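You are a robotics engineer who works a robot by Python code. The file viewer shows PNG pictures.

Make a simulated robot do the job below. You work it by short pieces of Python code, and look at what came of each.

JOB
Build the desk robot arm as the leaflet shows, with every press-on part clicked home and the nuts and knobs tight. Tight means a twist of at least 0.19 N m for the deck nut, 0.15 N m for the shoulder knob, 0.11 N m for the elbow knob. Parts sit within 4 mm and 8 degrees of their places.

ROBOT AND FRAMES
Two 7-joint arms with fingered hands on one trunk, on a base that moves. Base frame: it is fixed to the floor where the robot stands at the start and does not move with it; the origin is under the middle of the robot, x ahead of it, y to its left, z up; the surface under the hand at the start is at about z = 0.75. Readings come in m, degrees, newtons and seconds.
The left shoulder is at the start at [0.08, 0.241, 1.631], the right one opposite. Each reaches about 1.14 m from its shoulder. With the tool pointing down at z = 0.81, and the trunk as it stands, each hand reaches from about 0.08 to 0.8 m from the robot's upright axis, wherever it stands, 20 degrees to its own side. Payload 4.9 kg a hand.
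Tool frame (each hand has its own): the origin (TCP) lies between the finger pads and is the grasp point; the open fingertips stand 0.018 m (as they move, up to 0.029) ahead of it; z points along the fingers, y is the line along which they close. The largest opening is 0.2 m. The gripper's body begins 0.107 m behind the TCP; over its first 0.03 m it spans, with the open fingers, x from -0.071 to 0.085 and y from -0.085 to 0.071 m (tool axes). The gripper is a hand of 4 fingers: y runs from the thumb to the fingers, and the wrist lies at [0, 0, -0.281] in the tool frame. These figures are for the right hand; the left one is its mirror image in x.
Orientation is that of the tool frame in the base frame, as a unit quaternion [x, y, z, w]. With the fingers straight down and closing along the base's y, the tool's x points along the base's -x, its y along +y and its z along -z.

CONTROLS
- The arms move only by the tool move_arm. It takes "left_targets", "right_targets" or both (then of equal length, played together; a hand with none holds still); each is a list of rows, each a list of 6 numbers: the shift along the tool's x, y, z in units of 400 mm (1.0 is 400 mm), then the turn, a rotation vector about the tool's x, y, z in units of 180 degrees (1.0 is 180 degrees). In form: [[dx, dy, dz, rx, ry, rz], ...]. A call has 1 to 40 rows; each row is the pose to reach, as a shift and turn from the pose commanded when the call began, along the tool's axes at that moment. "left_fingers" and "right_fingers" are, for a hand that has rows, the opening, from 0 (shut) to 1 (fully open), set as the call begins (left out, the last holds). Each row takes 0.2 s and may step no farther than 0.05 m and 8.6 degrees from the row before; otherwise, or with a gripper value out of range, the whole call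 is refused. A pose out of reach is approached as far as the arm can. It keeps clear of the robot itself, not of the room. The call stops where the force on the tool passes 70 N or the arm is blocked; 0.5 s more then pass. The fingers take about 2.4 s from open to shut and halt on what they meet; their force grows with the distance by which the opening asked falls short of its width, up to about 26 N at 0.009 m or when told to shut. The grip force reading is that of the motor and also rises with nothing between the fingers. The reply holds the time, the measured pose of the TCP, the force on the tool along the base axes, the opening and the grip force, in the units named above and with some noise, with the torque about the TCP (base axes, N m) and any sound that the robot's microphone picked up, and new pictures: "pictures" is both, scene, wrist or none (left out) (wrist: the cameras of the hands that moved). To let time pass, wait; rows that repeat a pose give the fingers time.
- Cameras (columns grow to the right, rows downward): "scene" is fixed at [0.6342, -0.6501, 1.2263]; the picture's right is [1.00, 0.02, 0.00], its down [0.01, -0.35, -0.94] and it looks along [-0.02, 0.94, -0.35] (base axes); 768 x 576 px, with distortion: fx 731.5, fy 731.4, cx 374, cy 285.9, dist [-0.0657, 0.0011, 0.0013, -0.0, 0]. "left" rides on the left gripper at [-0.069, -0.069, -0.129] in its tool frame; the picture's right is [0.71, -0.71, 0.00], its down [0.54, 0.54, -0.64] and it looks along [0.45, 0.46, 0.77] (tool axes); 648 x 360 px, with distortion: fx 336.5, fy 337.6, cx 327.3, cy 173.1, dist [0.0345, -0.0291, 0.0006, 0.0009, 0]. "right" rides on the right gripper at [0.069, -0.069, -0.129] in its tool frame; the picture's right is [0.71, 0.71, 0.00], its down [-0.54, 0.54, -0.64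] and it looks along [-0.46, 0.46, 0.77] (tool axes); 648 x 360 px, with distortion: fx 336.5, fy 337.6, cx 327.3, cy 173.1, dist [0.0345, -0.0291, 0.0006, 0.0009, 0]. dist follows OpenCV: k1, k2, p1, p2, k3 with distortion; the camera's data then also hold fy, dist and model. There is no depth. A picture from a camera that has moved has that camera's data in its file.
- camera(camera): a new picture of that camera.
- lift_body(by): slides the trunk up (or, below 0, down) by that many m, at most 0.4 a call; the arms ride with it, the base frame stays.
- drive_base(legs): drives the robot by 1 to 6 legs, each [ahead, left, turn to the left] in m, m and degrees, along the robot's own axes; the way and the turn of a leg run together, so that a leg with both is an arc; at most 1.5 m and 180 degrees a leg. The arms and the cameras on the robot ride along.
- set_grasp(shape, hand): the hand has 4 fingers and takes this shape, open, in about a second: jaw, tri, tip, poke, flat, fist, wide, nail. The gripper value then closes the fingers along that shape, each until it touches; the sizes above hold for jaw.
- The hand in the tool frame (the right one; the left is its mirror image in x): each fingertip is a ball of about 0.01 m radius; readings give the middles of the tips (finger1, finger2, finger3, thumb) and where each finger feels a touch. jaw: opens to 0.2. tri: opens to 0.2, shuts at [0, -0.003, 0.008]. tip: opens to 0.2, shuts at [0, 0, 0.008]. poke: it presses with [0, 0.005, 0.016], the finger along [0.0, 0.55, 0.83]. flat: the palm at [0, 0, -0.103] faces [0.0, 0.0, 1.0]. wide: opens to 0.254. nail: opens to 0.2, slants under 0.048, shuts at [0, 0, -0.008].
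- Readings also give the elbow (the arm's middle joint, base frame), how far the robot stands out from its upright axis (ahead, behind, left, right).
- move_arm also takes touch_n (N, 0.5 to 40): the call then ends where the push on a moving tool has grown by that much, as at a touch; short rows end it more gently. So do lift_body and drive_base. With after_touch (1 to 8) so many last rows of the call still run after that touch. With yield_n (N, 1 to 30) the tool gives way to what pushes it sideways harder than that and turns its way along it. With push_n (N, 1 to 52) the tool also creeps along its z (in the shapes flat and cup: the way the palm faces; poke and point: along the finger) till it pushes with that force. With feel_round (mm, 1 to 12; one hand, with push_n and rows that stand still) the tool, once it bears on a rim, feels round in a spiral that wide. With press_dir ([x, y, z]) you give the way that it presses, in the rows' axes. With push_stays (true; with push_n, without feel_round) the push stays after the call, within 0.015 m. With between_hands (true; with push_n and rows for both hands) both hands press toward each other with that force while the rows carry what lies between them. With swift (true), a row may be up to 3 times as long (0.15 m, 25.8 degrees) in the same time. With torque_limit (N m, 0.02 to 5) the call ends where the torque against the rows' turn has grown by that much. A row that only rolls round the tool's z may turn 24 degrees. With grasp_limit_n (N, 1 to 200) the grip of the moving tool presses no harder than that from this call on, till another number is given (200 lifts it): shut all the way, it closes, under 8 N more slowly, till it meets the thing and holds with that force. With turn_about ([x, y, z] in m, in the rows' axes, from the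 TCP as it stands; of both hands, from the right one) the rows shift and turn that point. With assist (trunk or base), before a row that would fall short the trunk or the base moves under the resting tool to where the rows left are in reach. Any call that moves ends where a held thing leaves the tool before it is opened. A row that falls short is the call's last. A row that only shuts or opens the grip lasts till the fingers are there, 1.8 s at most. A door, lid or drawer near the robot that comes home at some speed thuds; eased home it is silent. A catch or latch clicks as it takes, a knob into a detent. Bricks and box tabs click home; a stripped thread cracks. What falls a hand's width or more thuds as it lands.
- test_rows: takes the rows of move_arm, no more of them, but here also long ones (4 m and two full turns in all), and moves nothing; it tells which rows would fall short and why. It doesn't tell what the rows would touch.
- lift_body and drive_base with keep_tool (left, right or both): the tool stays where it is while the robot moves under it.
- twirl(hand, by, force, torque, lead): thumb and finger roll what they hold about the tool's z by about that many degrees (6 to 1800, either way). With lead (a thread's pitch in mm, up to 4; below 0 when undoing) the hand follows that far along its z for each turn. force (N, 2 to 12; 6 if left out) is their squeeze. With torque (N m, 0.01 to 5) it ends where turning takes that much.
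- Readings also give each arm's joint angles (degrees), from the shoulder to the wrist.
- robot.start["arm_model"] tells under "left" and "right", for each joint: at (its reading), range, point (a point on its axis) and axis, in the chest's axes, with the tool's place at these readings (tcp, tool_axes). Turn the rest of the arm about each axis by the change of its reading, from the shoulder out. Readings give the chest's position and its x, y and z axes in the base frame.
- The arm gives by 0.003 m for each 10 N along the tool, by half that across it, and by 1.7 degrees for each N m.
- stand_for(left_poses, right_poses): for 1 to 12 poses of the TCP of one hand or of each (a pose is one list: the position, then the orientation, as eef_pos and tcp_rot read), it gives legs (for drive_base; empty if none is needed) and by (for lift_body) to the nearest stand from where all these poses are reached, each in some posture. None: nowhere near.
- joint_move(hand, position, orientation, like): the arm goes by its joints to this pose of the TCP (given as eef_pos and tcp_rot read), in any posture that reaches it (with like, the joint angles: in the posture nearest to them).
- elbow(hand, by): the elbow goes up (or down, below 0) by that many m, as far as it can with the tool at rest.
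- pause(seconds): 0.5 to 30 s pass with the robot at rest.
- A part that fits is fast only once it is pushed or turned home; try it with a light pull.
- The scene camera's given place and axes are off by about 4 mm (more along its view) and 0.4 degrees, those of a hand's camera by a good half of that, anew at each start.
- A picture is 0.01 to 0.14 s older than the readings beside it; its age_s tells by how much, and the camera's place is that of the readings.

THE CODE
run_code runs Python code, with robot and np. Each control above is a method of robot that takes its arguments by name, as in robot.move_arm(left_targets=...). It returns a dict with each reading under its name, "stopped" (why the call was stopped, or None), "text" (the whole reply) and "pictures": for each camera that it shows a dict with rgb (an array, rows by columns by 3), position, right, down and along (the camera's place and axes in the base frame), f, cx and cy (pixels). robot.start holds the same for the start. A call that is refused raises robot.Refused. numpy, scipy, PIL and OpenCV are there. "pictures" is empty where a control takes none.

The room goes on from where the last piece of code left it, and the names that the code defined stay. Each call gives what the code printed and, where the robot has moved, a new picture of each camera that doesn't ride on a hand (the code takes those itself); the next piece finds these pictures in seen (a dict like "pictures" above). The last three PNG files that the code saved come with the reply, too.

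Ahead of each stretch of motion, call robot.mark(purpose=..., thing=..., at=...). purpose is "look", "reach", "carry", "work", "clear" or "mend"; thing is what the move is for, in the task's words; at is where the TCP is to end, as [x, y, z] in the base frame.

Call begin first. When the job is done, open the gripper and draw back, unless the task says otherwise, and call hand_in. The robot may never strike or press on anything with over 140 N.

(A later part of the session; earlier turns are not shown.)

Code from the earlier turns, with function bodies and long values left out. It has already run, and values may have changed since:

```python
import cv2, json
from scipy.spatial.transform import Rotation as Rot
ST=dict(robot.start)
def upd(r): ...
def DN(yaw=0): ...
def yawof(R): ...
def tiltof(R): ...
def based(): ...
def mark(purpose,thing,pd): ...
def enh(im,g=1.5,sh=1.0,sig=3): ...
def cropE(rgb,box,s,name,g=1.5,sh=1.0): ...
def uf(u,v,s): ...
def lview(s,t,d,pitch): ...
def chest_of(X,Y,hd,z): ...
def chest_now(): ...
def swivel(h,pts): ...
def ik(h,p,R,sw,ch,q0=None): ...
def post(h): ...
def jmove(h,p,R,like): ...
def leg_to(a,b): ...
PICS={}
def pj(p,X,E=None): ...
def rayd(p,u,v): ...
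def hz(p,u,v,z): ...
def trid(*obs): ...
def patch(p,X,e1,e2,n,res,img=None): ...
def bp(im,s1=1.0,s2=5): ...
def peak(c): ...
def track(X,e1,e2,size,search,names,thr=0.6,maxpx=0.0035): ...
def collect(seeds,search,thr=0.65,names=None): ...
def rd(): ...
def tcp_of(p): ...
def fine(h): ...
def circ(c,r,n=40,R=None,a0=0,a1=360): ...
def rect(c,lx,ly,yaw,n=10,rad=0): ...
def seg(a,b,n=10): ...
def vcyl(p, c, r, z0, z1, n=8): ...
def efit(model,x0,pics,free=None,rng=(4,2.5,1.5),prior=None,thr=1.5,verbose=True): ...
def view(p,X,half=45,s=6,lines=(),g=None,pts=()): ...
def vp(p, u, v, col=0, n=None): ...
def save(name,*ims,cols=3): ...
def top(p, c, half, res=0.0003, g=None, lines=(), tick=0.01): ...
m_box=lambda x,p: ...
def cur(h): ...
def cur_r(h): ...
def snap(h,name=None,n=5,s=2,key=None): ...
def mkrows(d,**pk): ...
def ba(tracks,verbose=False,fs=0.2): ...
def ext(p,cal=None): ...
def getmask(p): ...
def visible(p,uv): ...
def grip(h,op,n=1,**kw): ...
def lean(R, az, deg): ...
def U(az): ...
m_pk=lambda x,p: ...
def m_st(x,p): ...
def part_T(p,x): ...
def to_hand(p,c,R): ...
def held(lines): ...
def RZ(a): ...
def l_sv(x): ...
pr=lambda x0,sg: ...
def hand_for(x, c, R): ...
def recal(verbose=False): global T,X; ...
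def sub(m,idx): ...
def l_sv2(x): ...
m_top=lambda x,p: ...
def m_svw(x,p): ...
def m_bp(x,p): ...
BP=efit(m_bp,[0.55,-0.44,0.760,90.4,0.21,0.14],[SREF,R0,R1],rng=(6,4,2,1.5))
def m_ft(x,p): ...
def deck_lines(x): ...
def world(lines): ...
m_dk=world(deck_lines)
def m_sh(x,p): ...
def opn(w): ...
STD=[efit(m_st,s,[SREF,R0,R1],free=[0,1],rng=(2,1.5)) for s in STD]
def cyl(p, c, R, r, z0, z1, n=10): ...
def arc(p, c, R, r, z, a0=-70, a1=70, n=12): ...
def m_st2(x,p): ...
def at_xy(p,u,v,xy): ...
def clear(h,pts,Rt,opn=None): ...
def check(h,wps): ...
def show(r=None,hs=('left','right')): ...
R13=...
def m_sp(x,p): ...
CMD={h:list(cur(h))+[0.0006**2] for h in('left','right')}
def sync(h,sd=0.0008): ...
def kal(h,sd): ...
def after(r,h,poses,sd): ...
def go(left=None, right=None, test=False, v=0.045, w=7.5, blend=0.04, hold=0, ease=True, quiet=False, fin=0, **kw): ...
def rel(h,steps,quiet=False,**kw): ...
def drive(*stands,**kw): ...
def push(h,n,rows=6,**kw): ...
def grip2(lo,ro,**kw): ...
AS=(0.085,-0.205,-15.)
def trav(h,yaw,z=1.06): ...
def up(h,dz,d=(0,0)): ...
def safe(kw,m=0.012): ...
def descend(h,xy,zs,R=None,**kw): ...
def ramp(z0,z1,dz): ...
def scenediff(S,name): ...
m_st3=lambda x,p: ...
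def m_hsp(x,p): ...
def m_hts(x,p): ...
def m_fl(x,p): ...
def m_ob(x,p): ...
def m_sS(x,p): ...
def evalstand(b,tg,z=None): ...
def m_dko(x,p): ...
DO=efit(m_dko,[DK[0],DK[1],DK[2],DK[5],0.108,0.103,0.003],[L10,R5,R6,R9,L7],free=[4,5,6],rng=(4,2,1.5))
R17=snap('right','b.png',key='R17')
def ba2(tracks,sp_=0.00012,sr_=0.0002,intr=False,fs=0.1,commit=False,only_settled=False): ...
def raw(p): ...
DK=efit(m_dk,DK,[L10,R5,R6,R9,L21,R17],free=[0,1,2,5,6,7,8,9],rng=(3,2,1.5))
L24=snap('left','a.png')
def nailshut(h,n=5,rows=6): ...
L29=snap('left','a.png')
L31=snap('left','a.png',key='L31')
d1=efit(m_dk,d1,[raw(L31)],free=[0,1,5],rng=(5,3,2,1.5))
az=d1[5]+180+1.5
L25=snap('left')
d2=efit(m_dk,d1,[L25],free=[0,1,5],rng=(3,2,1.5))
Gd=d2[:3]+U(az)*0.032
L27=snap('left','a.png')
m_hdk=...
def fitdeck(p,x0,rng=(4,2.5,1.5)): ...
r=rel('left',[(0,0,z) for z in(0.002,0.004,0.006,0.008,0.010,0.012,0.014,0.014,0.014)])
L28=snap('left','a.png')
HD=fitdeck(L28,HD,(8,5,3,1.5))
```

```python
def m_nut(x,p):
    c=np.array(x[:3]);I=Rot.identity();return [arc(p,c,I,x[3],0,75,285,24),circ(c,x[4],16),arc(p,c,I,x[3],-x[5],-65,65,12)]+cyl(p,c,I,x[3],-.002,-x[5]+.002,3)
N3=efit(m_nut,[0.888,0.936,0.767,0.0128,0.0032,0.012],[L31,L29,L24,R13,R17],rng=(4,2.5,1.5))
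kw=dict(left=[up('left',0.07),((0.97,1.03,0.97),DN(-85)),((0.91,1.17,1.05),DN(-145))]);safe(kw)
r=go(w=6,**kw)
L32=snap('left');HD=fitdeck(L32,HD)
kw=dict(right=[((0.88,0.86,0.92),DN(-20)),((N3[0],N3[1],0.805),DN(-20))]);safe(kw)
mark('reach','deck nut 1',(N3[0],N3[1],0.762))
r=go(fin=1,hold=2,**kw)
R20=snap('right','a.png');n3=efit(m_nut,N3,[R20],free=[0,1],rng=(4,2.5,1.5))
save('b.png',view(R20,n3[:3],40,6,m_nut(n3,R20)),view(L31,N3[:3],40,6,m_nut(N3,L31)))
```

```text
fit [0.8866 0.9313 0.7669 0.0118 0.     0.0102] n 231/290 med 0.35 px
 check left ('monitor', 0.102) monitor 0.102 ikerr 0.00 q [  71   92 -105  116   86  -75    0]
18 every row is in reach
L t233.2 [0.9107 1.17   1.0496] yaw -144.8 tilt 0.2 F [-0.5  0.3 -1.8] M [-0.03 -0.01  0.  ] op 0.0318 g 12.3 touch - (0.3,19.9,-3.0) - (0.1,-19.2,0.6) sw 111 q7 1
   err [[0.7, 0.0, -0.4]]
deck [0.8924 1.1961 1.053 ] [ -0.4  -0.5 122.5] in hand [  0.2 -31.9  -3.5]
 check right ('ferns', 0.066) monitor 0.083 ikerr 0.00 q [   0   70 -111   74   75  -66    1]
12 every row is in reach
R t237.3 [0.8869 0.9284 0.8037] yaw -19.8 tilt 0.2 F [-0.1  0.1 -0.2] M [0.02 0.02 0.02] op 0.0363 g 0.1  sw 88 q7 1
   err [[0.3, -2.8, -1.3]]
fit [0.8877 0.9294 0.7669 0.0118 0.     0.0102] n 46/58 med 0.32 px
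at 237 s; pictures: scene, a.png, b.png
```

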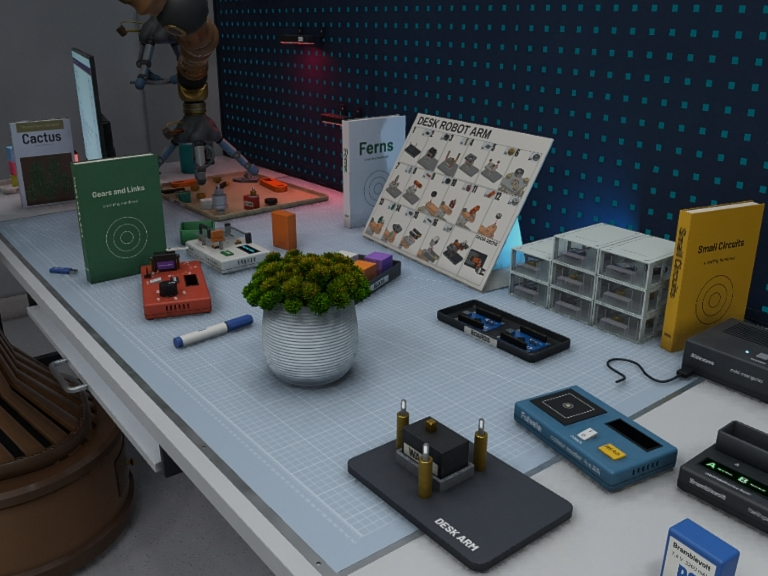

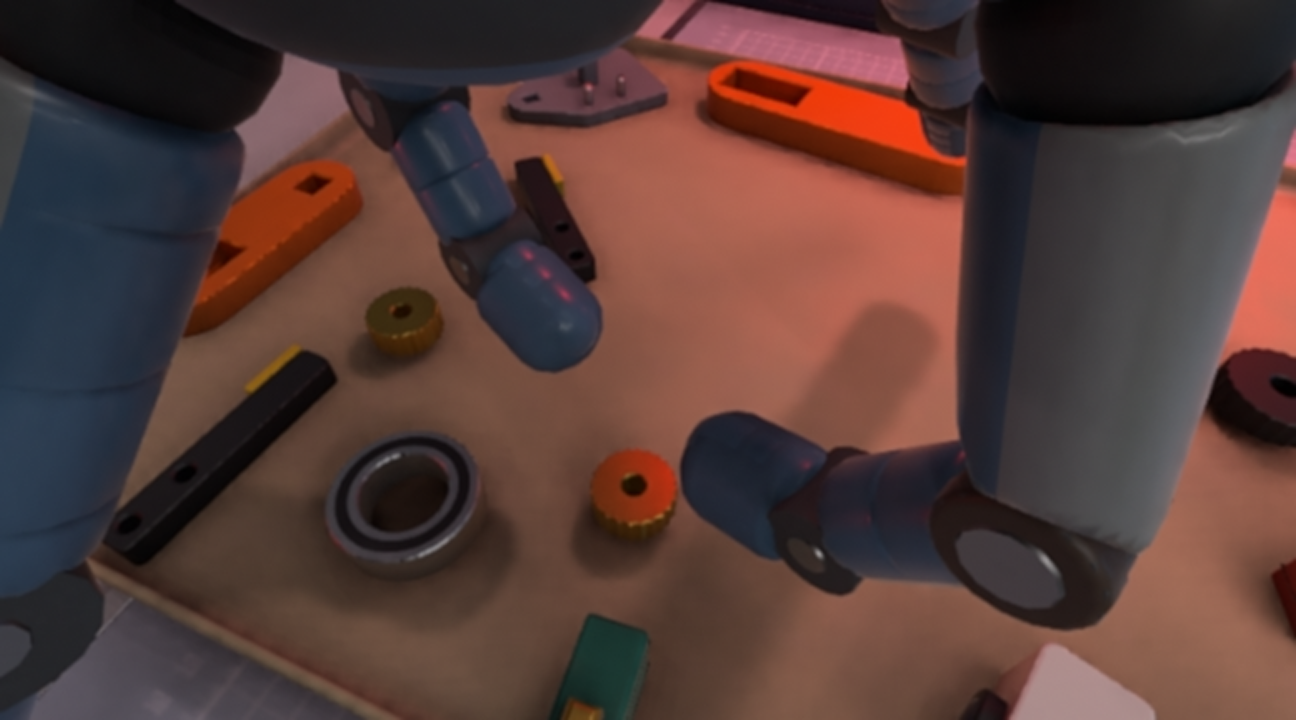

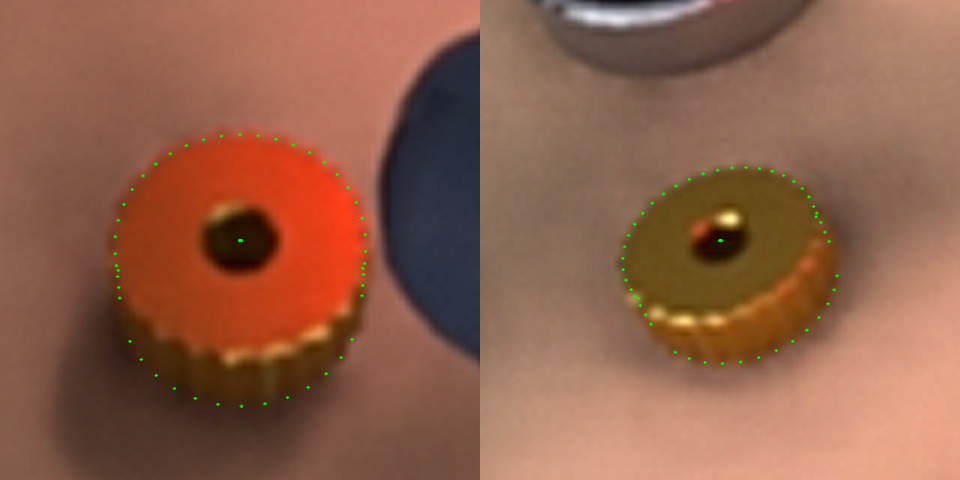

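```python
N3[4]=0.0032
r=descend('right',n3,[0.795,0.785,0.776,0.769,0.764,0.7612,0.7612,0.7612],R=DN(-20),right_fingers=opn(0.031))
p,R=cur('right');e=R.inv().apply(n3[:3]-p);print(e)
if np.abs(e[:2]).max()<0.002:
    r=grip('right',0.0,grasp_limit_n=8);print(ST['right_fingertips'])
R21=snap('right','a.png')
```

```text
R t239.4 [0.8877 0.9275 0.7604] yaw -19.8 tilt 0.2 F [ 0.2 -0.1  0.1] M [ 0.02 -0.    0.  ] op 0.0316 g 0.0  sw 88 q7 -2
[ 0.0006  0.0018 -0.0066]
R t240.7 [0.8876 0.9276 0.7601] yaw -19.8 tilt 0.2 F [-0.1  0.   0.6] M [-0.01 -0.02 -0.02] op 0.0209 g 7.6 touch - (2.4,12.1,-7.6) - (0.3,-11.8,-7.9) sw 88 q7 -2
[[0.1335, 0.0003, -0.004], [0.0001, 0.0198, -0.0091], [-0.1342, -0.0001, -0.0041], [0.0002, -0.0186, -0.0091]]
at 241 s; pictures: scene, a.png
```

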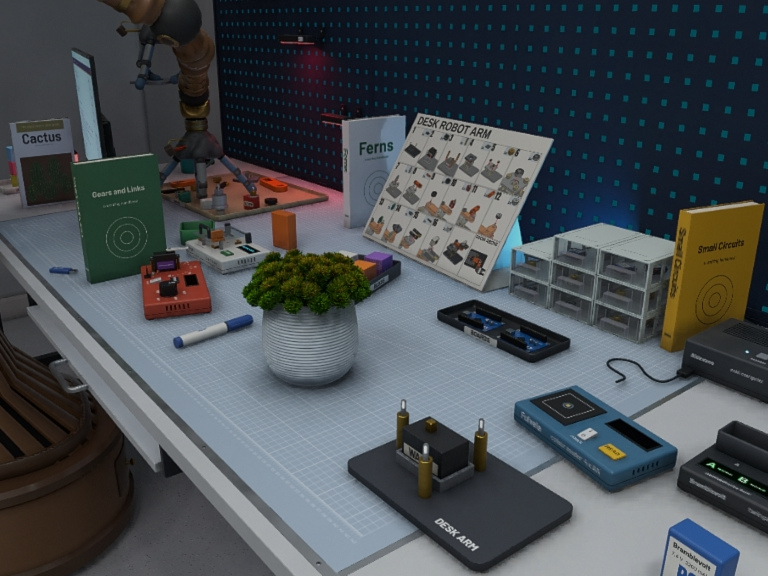

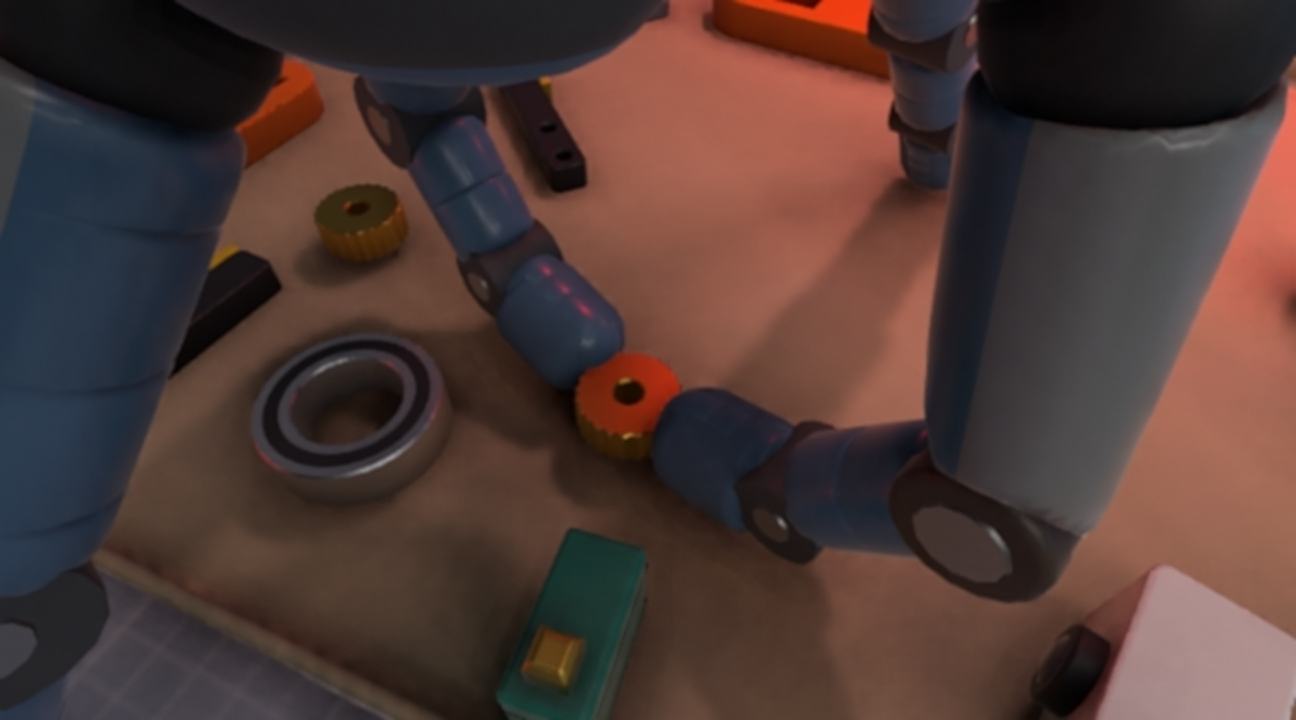

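```python
mark('carry','deck nut 1 and the deck',(0.55,-0.428,0.822))
r=rel('right',[(0,0,z) for z in(0.006,0.014,0.024,0.04)],quiet=True)
kw=dict(right=[up('right',0.07),trav('right',0,1.04)],left=[trav('left',-165,1.05)]);safe(kw)
r=go(**kw)
assert not r['stopped']
r=drive(AS)
L33=snap('left');HD=fitdeck(L33,HD);R22=snap('right')
save('a.png',view(L33,part_T(L33,HD)[0],150,2,m_hdk(HD,L33)),view(R22,R22['tcp'][0],50,6))
```

```text
check right ('monitor', 0.087) monitor 0.087 ikerr 0.00 q [ 40  82 -98 111  80 -85 -28]
 check left ('monitor', 0.063) monitor 0.063 ikerr 0.00 q [  66  101 -112  123   88  -66  -10]
11 every row is in reach
L t244.7 [0.8723 1.1235 1.0501] yaw -164.9 tilt 0.2 F [ 0.5 -0.  -1.1] M [-0.06 -0.04  0.02] op 0.0321 g 12.0 touch - (1.7,20.0,-1.5) - (0.6,-19.1,1.7) sw 111 q7 -10
R t244.7 [0.8585 0.6588 1.041 ] yaw -0.2 tilt 0.3 F [-0.4  0.1 -0.1] M [ 0.02 -0.02 -0.02] op 0.0207 g 8.1 touch - (3.0,12.2,-7.8) - (0.9,-12.5,-7.8) sw 95 q7 -27
   err [[-0.8, 0.9, 0.1], [-0.4, -0.7, 1.0]]
drive clearance ('monitor', 0.055, 0.055)
L t250.1 [0.7185 0.0071 1.0506] yaw -168.8 tilt 0.1 F [ 0.7 -0.3 -1.4] M [-0.02 -0.02  0.01] op 0.0321 g 12.1 touch - (2.3,20.7,-1.5) - (0.5,-19.2,1.4) sw 111 q7 -10
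R t250.1 [ 0.6745 -0.4551  1.0403] yaw -4.1 tilt 0.3 F [-0.2 -1.   0. ] M [ 0.02 -0.01  0.02] op 0.0207 g 8.1 touch - (1.8,11.8,-8.4) - (0.7,-12.6,-7.8) sw 95 q7 -27
base [  0.106  -0.198 -13.645] z 1.4336
deck [0.7127 0.0382 1.0537] [-0.9 -0.6 98.8] in hand [  0.3 -31.7  -3.2]
at 250 s; pictures: scene, a.png
```

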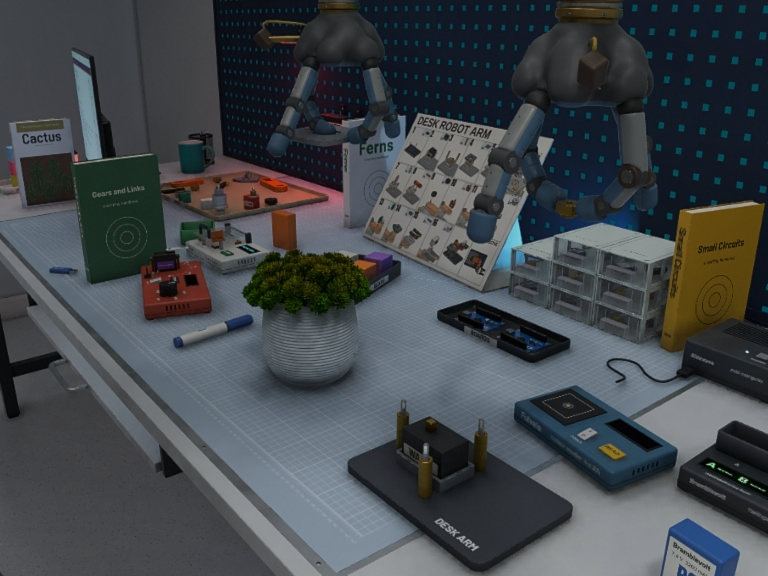

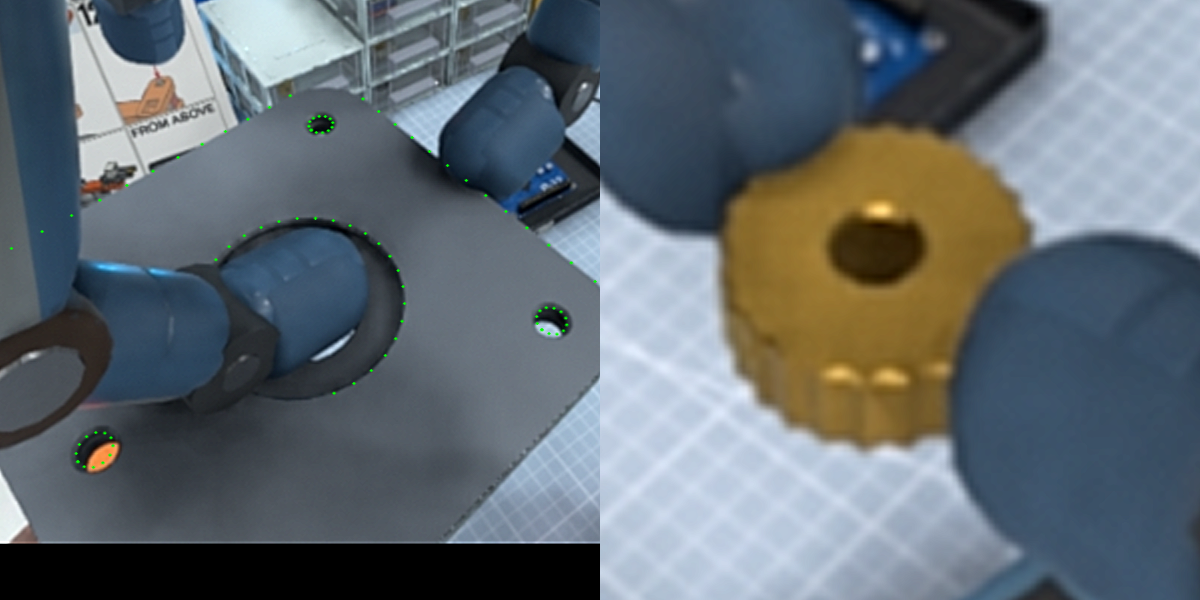

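```python
DK[10]=0.0039;HD=fitdeck(L33,HD)
AX=np.array([0.5497,-0.3973]);BY=90.45
W=hand_for(HD,(*AX,0.846),RZ(BY));print(W[0],yawof(W[1]),tiltof(W[1]))
kw=dict(left=[((0.57,-0.37,0.98),W[1]),(W[0]+[0,0,0.04],W[1]),W],right=[((0.70,-0.68,1.04),DN(0))]);safe(kw)
mark('carry','the deck',W[0]-[0,0,0.022])
r=go(fin=1,hold=2,v=0.04,**kw)
L34=snap('left','a.png');S11=snap('scene');S11['tcp']=L34['tcp'];HD=fitdeck(L34,HD)
def m_dkS(x,p):
    c,R=part_T(p,x);L=rect((DO[6],0,0),DO[4]-.0005,DO[5]-.0005,0,12,0.014);return [c+R.apply(l) for l in L]+[c+R.apply(l-[0,0,.0065]) for l in L[0:3:1][1:]]+[c+R.apply(l) for l in deck_lines(np.r_[x[:6],DK[6:11]])[:3]]
save('b.png',view(S11,(*AX,0.83),90,6,m_dkS(HD,S11)+sum([vcyl(S11,s[:2],0.0028,0.808,0.824) for s in STD],[])))
```

```text
deck [0.7127 0.0383 1.0535] [-1.2 -0.1 99. ] in hand [  0.3 -31.7  -3. ]
[ 0.5508 -0.429   0.8431] -177.4200405424694 1.2800752051450646
 check left ('plant', 0.058) monitor 0.372 ikerr 0.00 q [   2   84 -125   98   78  -56   27]
 check right ('yellow', 0.249) monitor 1.033 ikerr 0.00 q [  55   87 -101   98   85  -80  -59]
15 every row is in reach
L t255.1 [ 0.5499 -0.4274  0.845 ] yaw -177.2 tilt 1.3 F [ 0.2 -0.1 -1. ] M [-0.01  0.05  0.03] op 0.0321 g 12.3 touch - (2.4,20.6,-2.3) - (0.4,-19.3,1.1) sw 98 q7 26
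R t255.1 [ 0.6999 -0.6794  1.0408] yaw -0.2 tilt 0.3 F [ 0.1  0.2 -0.5] M [-0.    0.03  0.01] op 0.0196 g 7.8 touch - (2.4,13.2,-7.6) - (2.5,-11.5,-7.0) sw 97 q7 -58
   err [[-0.9, 1.6, 1.9], [-0.1, 0.6, 0.8]]
deck [ 0.5483 -0.3955  0.8483] [-0.6 -0.3 90.8] in hand [ -0.1 -31.9  -3.5]
at 255 s; pictures: scene, a.png, b.png
```

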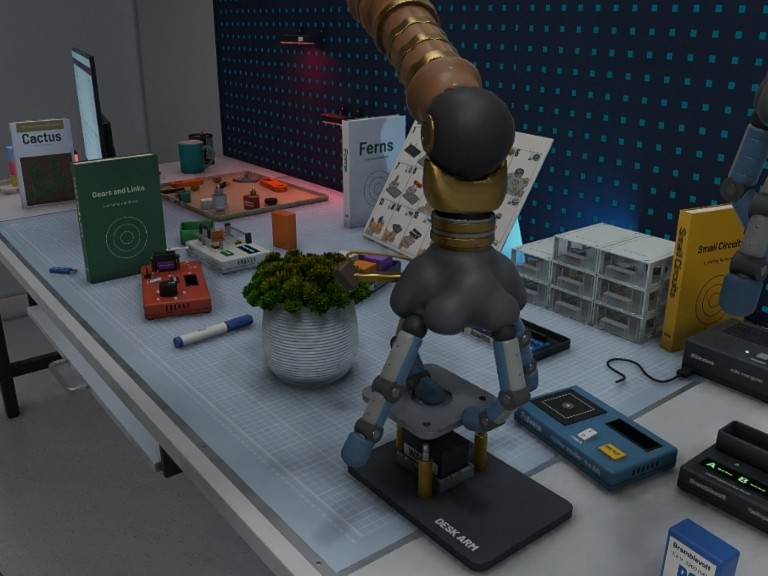

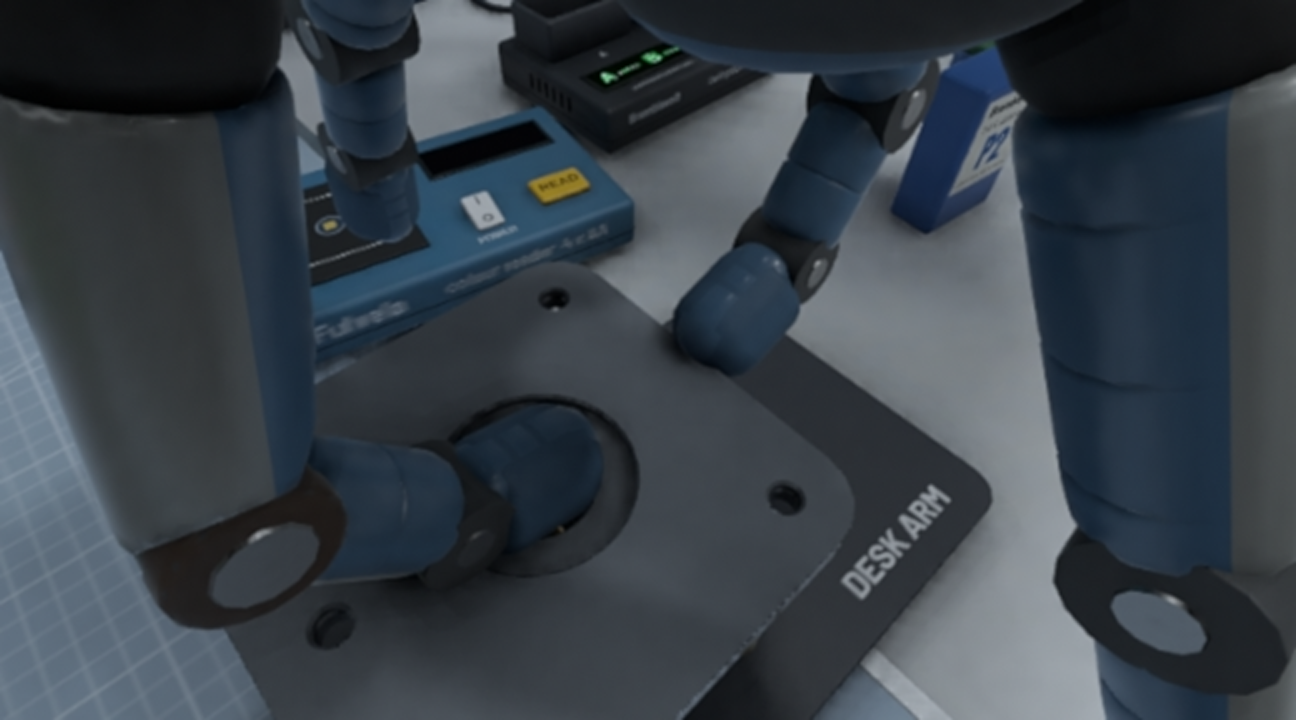

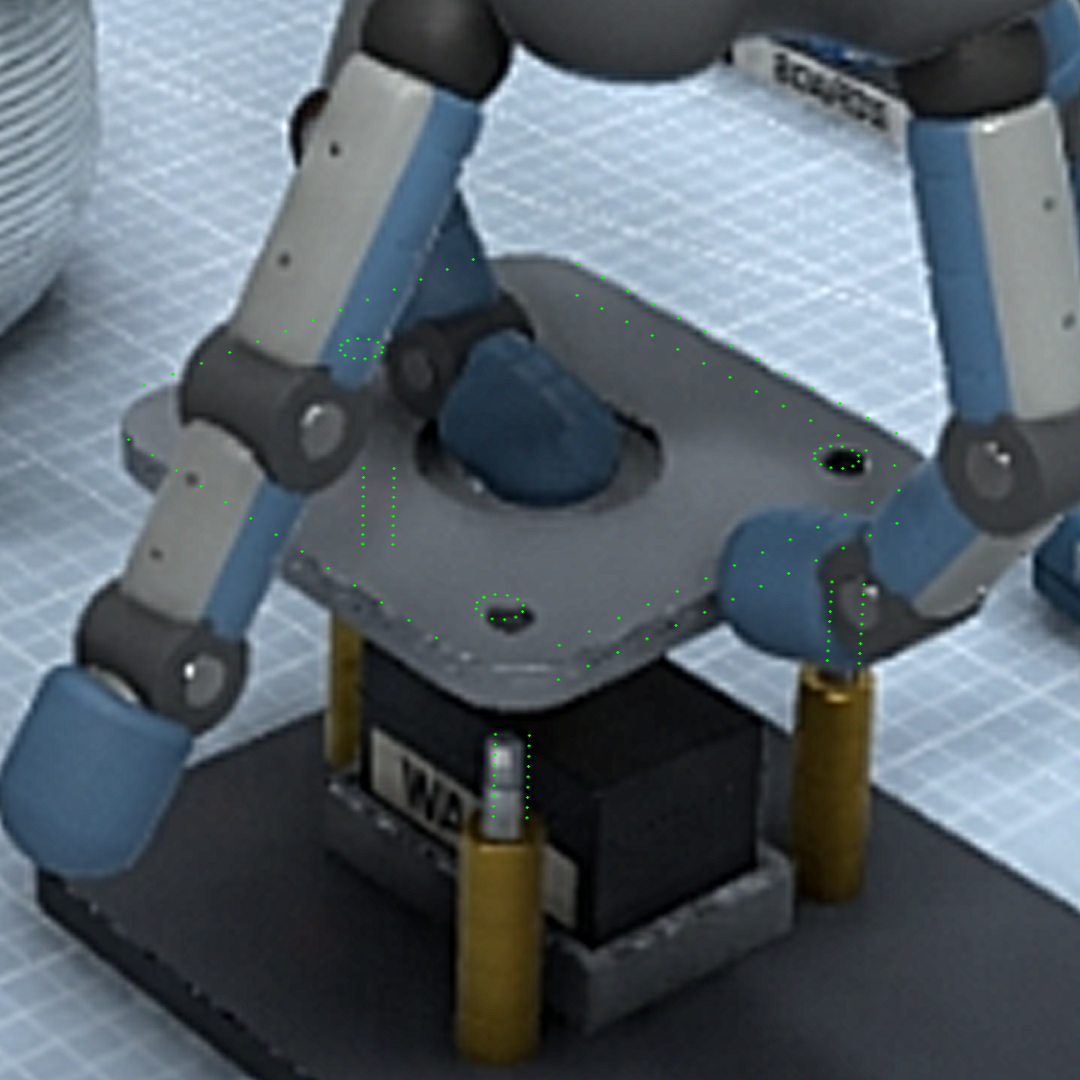

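```python
import inspect
S12=snap('scene','s.png'); L35=snap('left','l.png')
print(DK if 'DK' in globals() else None, DO)
HD2=fitdeck(L35,HD)
c,R=part_T(L35,HD2)
ls=m_hdk(HD2,L35)
studs=[circ(s[:3],s[3],12) for s in STD]
save('a.png',view(S12,(0.55,-0.397,0.825),75,7,lines=ls+studs),view(S12,(0.55,-0.397,0.825),75,7))
```

```text
[   0.9987    0.8963    0.761     0.        0.     -128.2526    0.046     0.036     0.039     0.0221    0.0039] [   0.9991    0.8953    0.7614 -128.2718    0.111     0.1068    0.0046]
deck [ 0.5483 -0.3955  0.8483] [-0.7 -0.2 90.8] in hand [ -0.1 -31.9  -3.5]
at 255 s; pictures: s.png, l.png
```

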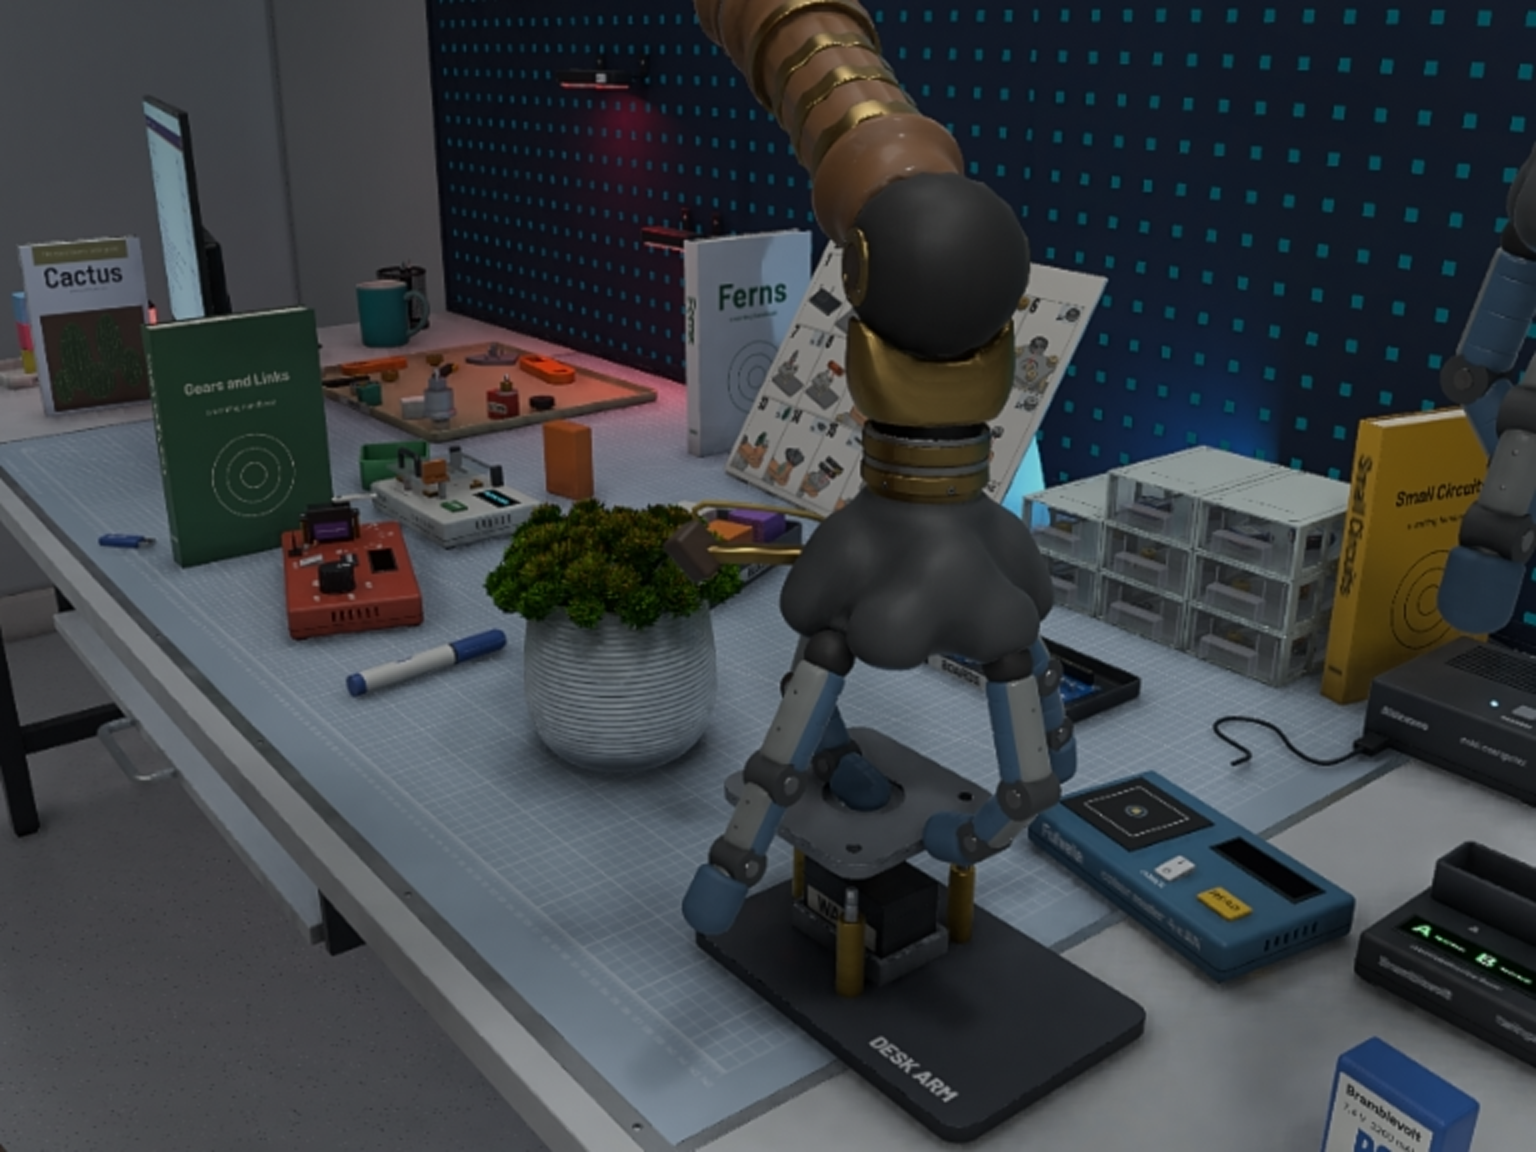

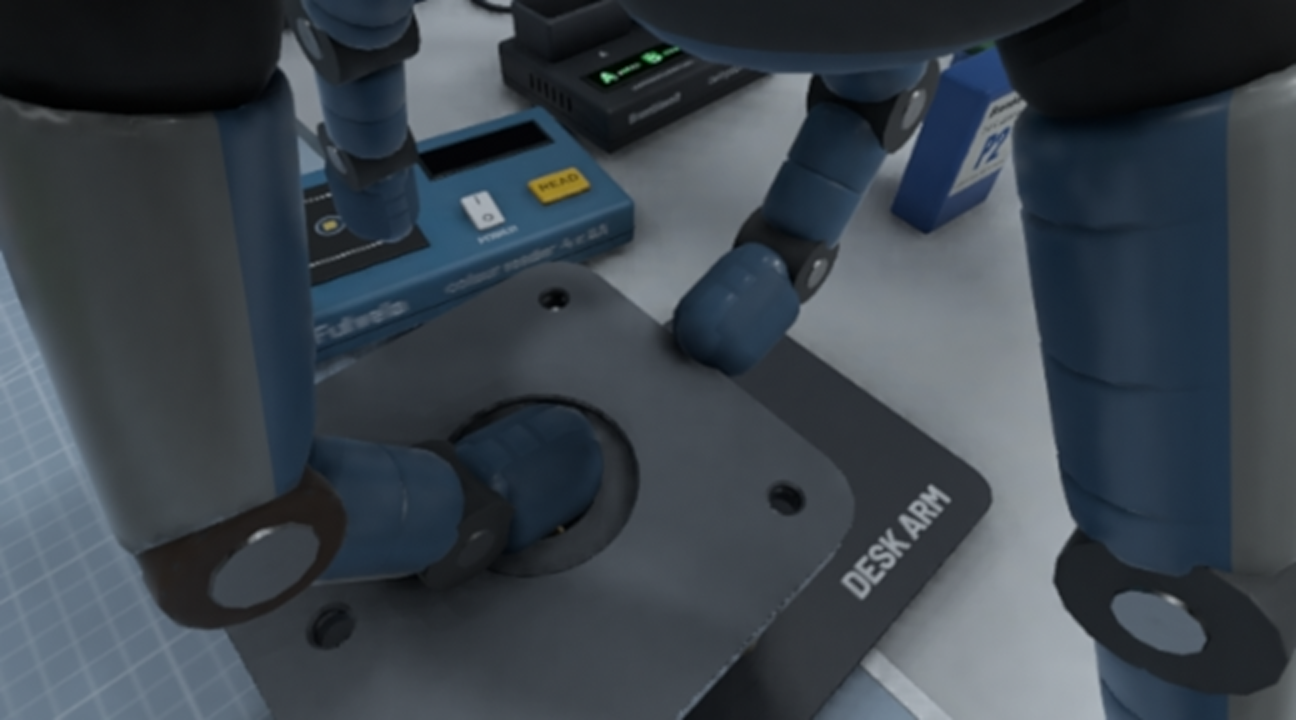

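```python
print(list(PICS.keys())); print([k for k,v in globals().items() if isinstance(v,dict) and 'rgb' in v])
def flowcmp(A,B,X,half=18):
    c=pj(A,np.array(X,float)[None])[0].round().astype(int)
    a=cv2.cvtColor(A['rgb'],cv2.COLOR_RGB2GRAY).astype('f4')[c[1]-half:c[1]+half,c[0]-half:c[0]+half]
    b=cv2.cvtColor(B['rgb'],cv2.COLOR_RGB2GRAY).astype('f4')[c[1]-half:c[1]+half,c[0]-half:c[0]+half]
    W=np.eye(2,3,dtype='f4')
    try:
        cc,W=cv2.findTransformECC(a,b,W,cv2.MOTION_TRANSLATION,(3,100,1e-6),None,3);return W[:,2].round(2),round(cc,3)
    except Exception as e: return None
t=hz(S12,915/2,1070/2,0.763);print(t)
for nm in [k for k,v in globals().items() if isinstance(v,dict) and 'rgb' in v and v.get('cam')=='scene']:
    print(nm,flowcmp(globals()[nm],S12,t),flowcmp(globals()[nm],S12,hz(S12,1135/2,1015/2,0.763)))
c,R=part_T(L35,HD2)
ls=m_hdk(HD2,L35)
save('a.png',view(S12,(0.55,-0.397,0.825),60,7,lines=ls+studs),view(S12,(0.55,-0.397,0.825),60,7))
xb=efit(m_bp,BP,[L35],free=[0,1,3],rng=(4,2.5,1.5))
save('b.png',view(L35,(0.5,-0.5,0.763),120,4,lines=m_bp(BP,L35)))
```

```text
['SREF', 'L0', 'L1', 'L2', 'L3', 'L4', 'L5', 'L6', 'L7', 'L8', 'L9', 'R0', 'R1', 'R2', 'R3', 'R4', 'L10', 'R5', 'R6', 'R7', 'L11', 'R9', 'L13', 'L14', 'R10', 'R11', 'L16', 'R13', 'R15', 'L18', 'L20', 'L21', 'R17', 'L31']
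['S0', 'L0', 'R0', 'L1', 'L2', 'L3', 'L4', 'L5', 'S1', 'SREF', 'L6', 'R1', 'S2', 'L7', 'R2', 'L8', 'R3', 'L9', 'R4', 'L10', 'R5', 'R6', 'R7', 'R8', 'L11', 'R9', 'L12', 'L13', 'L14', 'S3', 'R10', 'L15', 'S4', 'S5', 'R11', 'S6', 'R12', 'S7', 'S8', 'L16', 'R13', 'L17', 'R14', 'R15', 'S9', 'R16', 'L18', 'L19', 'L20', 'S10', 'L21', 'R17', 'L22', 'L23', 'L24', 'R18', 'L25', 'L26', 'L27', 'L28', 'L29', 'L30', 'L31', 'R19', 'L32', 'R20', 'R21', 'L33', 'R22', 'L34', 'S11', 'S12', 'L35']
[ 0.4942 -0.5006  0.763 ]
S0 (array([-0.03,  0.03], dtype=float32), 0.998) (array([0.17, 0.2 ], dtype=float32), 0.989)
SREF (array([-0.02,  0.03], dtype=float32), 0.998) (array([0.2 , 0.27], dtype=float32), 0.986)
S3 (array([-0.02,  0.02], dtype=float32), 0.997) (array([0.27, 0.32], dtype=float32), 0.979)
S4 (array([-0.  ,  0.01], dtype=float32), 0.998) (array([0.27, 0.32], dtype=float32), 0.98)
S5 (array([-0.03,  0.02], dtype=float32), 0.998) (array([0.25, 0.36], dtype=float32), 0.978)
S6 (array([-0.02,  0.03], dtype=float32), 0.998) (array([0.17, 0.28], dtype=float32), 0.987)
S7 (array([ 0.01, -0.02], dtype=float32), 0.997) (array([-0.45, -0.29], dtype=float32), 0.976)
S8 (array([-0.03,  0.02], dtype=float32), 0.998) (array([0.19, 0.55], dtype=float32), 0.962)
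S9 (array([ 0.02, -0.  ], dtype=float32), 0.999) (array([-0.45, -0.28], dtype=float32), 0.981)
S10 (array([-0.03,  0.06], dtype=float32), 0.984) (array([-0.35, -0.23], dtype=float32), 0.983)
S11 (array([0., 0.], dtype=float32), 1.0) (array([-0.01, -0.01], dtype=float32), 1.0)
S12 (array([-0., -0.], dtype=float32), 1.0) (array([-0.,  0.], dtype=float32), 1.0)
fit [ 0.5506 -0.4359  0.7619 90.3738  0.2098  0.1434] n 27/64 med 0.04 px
at 255 s; pictures: a.png, b.png
```

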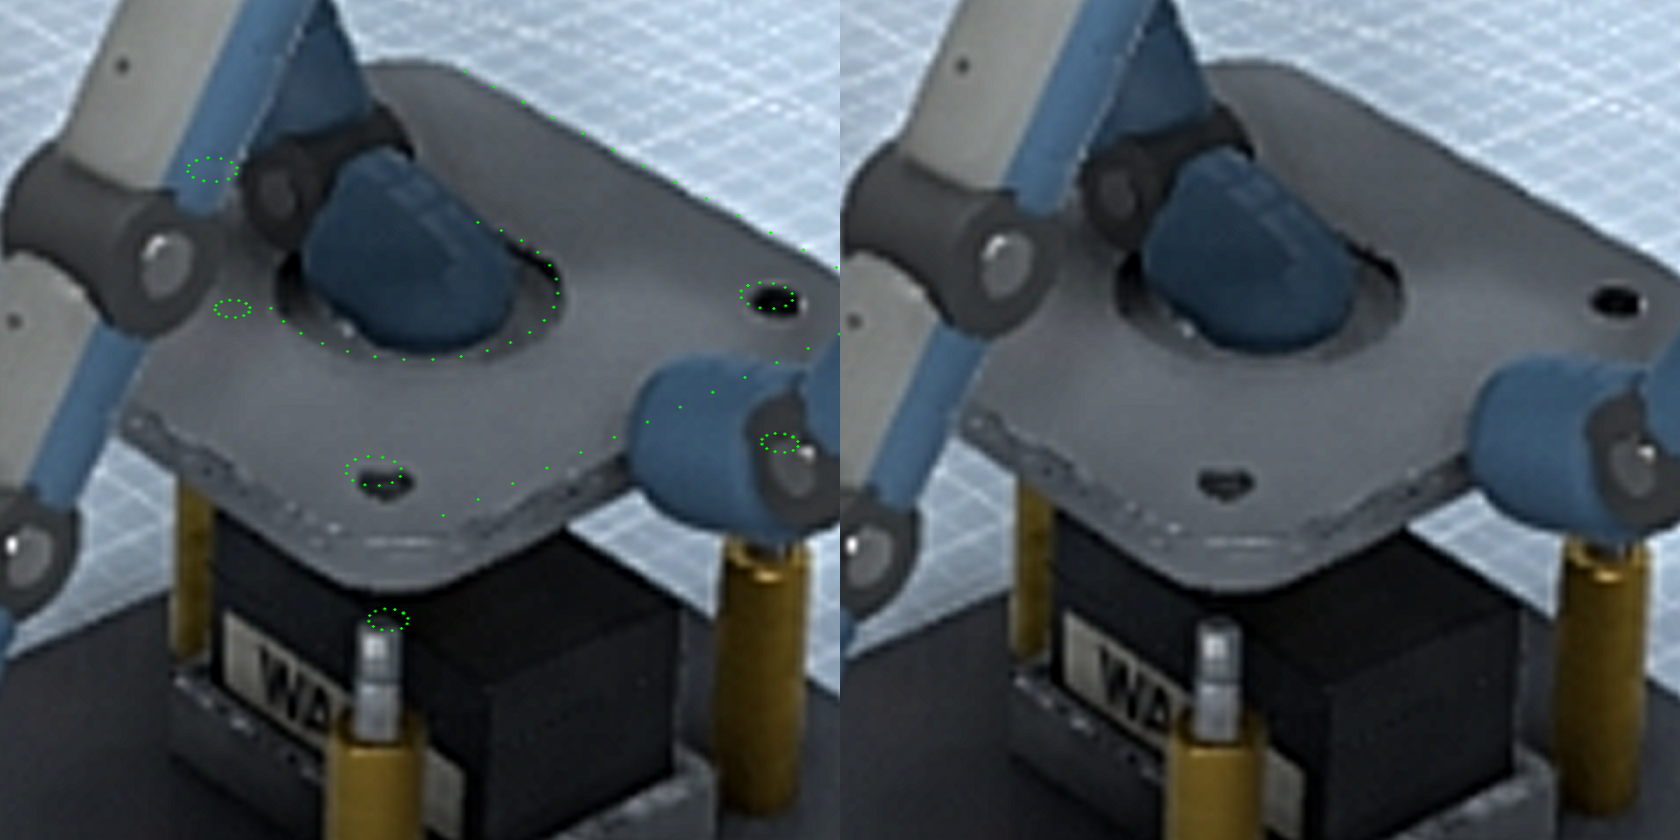

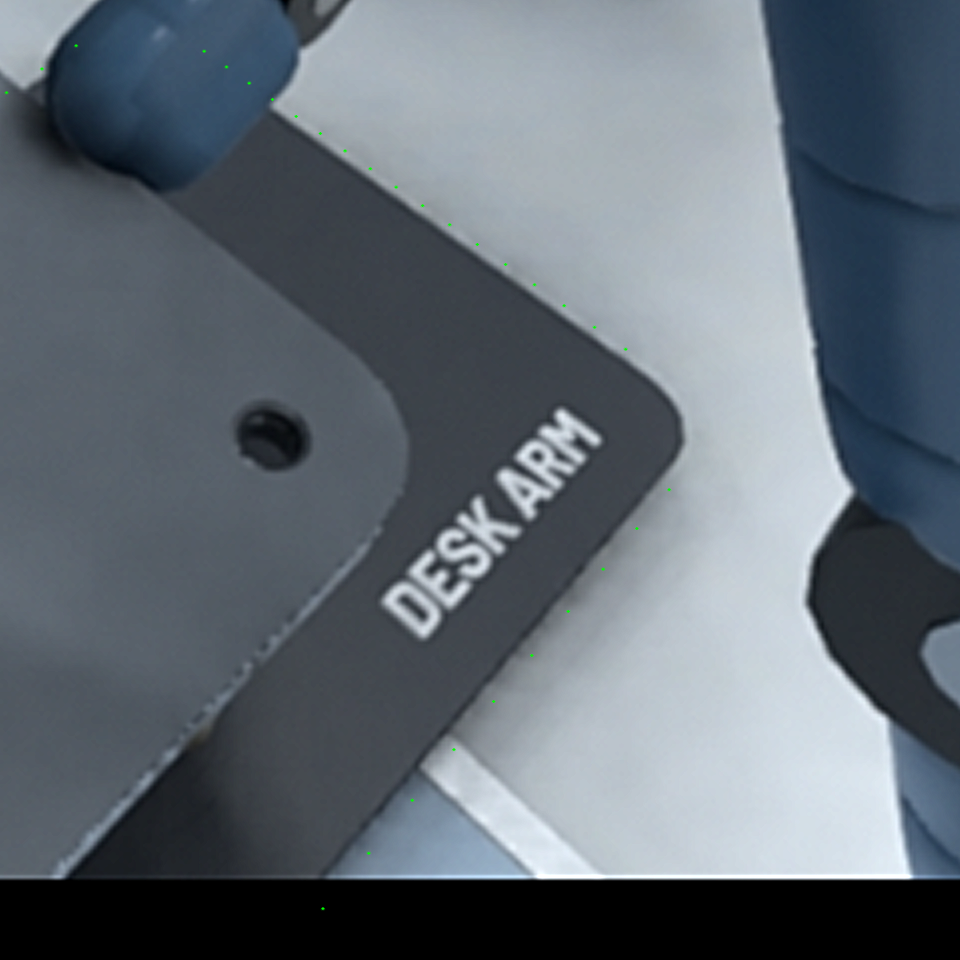

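```python
names=[k for k,v in globals().items() if isinstance(v,dict) and 'rgb' in v]
LT=np.array([0.4945,-0.5006,0.763]);ims=[];used=[]
for nm in names:
    p=globals()[nm]
    if p['cam']=='scene' and nm not in('SREF','S12'): continue
    try:
        u=pj(p,LT[None])[0];o=ext(p)[1]
    except Exception as e: continue
    if 15<u[0]<p['rgb'].shape[1]-15 and 15<u[1]<p['rgb'].shape[0]-15 and np.linalg.norm(o-LT)<0.7:
        im=top(p,(0.53,-0.44,0.763),0.1,0.0005);cv2.putText(im,nm,(300,390),0,1,(255,255,0),2);ims.append(im);used.append(nm);print(nm,o.round(3),u.round())
save('a.png',*ims,cols=4)
```

```text
R0 [ 0.295 -0.318  1.147] [158.  81.]
Traceback (most recent call last):
  File "code96", line 5, in <module>
    if p['cam']=='scene' and nm not in('SREF','S12'): continue
       ~^^^^^^^
KeyError: 'cam'
at 255 s; pictures: none, as the robot has not moved
```

```python
ims=[];used=[]
for nm in names:
    p=globals()[nm]
    if 'cam' not in p or (p['cam']=='scene' and nm not in('SREF','S12')): continue
    try:
        u=pj(p,LT[None])[0];o=ext(p)[1]
    except Exception as e: continue
    if 15<u[0]<p['rgb'].shape[1]-15 and 15<u[1]<p['rgb'].shape[0]-15 and np.linalg.norm(o-LT)<0.7:
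        im=top(p,(0.53,-0.44,0.763),0.1,0.0005);cv2.putText(im,nm,(300,390),0,1,(255,255,0),2);ims.append(im);used.append(nm);print(nm,o.round(3),u.round())
save('a.png',*ims,cols=4)
```

```text
R0 [ 0.295 -0.318  1.147] [158.  81.]
L34 [ 0.481 -0.361  0.973] [195.  94.]
L35 [ 0.481 -0.361  0.973] [195.  94.]
at 255 s; pictures: a.png
```

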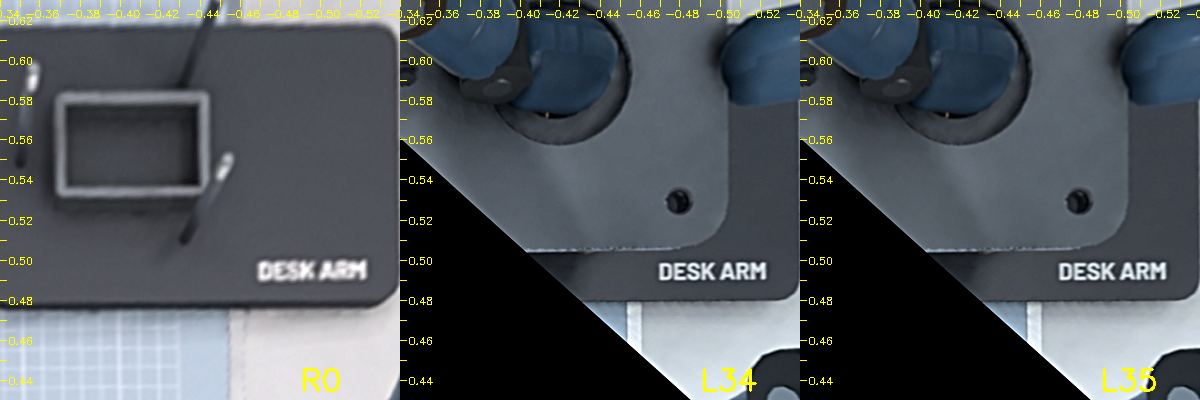

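```python
ims=[]
for nm in names:
    p=globals()[nm]
    try: o=ext(p)[1]
    except Exception as e: print(nm,'err');continue
    if np.linalg.norm(o-[0.55,-0.4,0.8])<0.45:
        im=top(p,(0.55,-0.43,0.763),0.11,0.0005);cv2.putText(im,nm,(300,430),0,1,(255,255,0),2);ims.append(im);print(nm,p.get('cam'),o.round(3))
save('a.png',*ims,cols=4)
```

```text
R0 right [ 0.295 -0.318  1.147]
S1 err
S2 err
L14 left [ 0.485 -0.498  0.995]
L15 left [ 0.485 -0.497  0.91 ]
R11 right [ 0.521 -0.503  1.011]
R12 right [ 0.52  -0.503  0.936]
R15 right [ 0.446 -0.503  1.005]
R16 right [ 0.443 -0.503  0.934]
L18 left [ 0.479 -0.419  1.003]
L19 left [ 0.478 -0.419  0.931]
L20 left [ 0.461 -0.424  1.027]
R22 right [ 0.603 -0.52   1.17 ]
L34 left [ 0.481 -0.361  0.973]
L35 left [ 0.481 -0.361  0.973]
at 255 s; pictures: a.png
```

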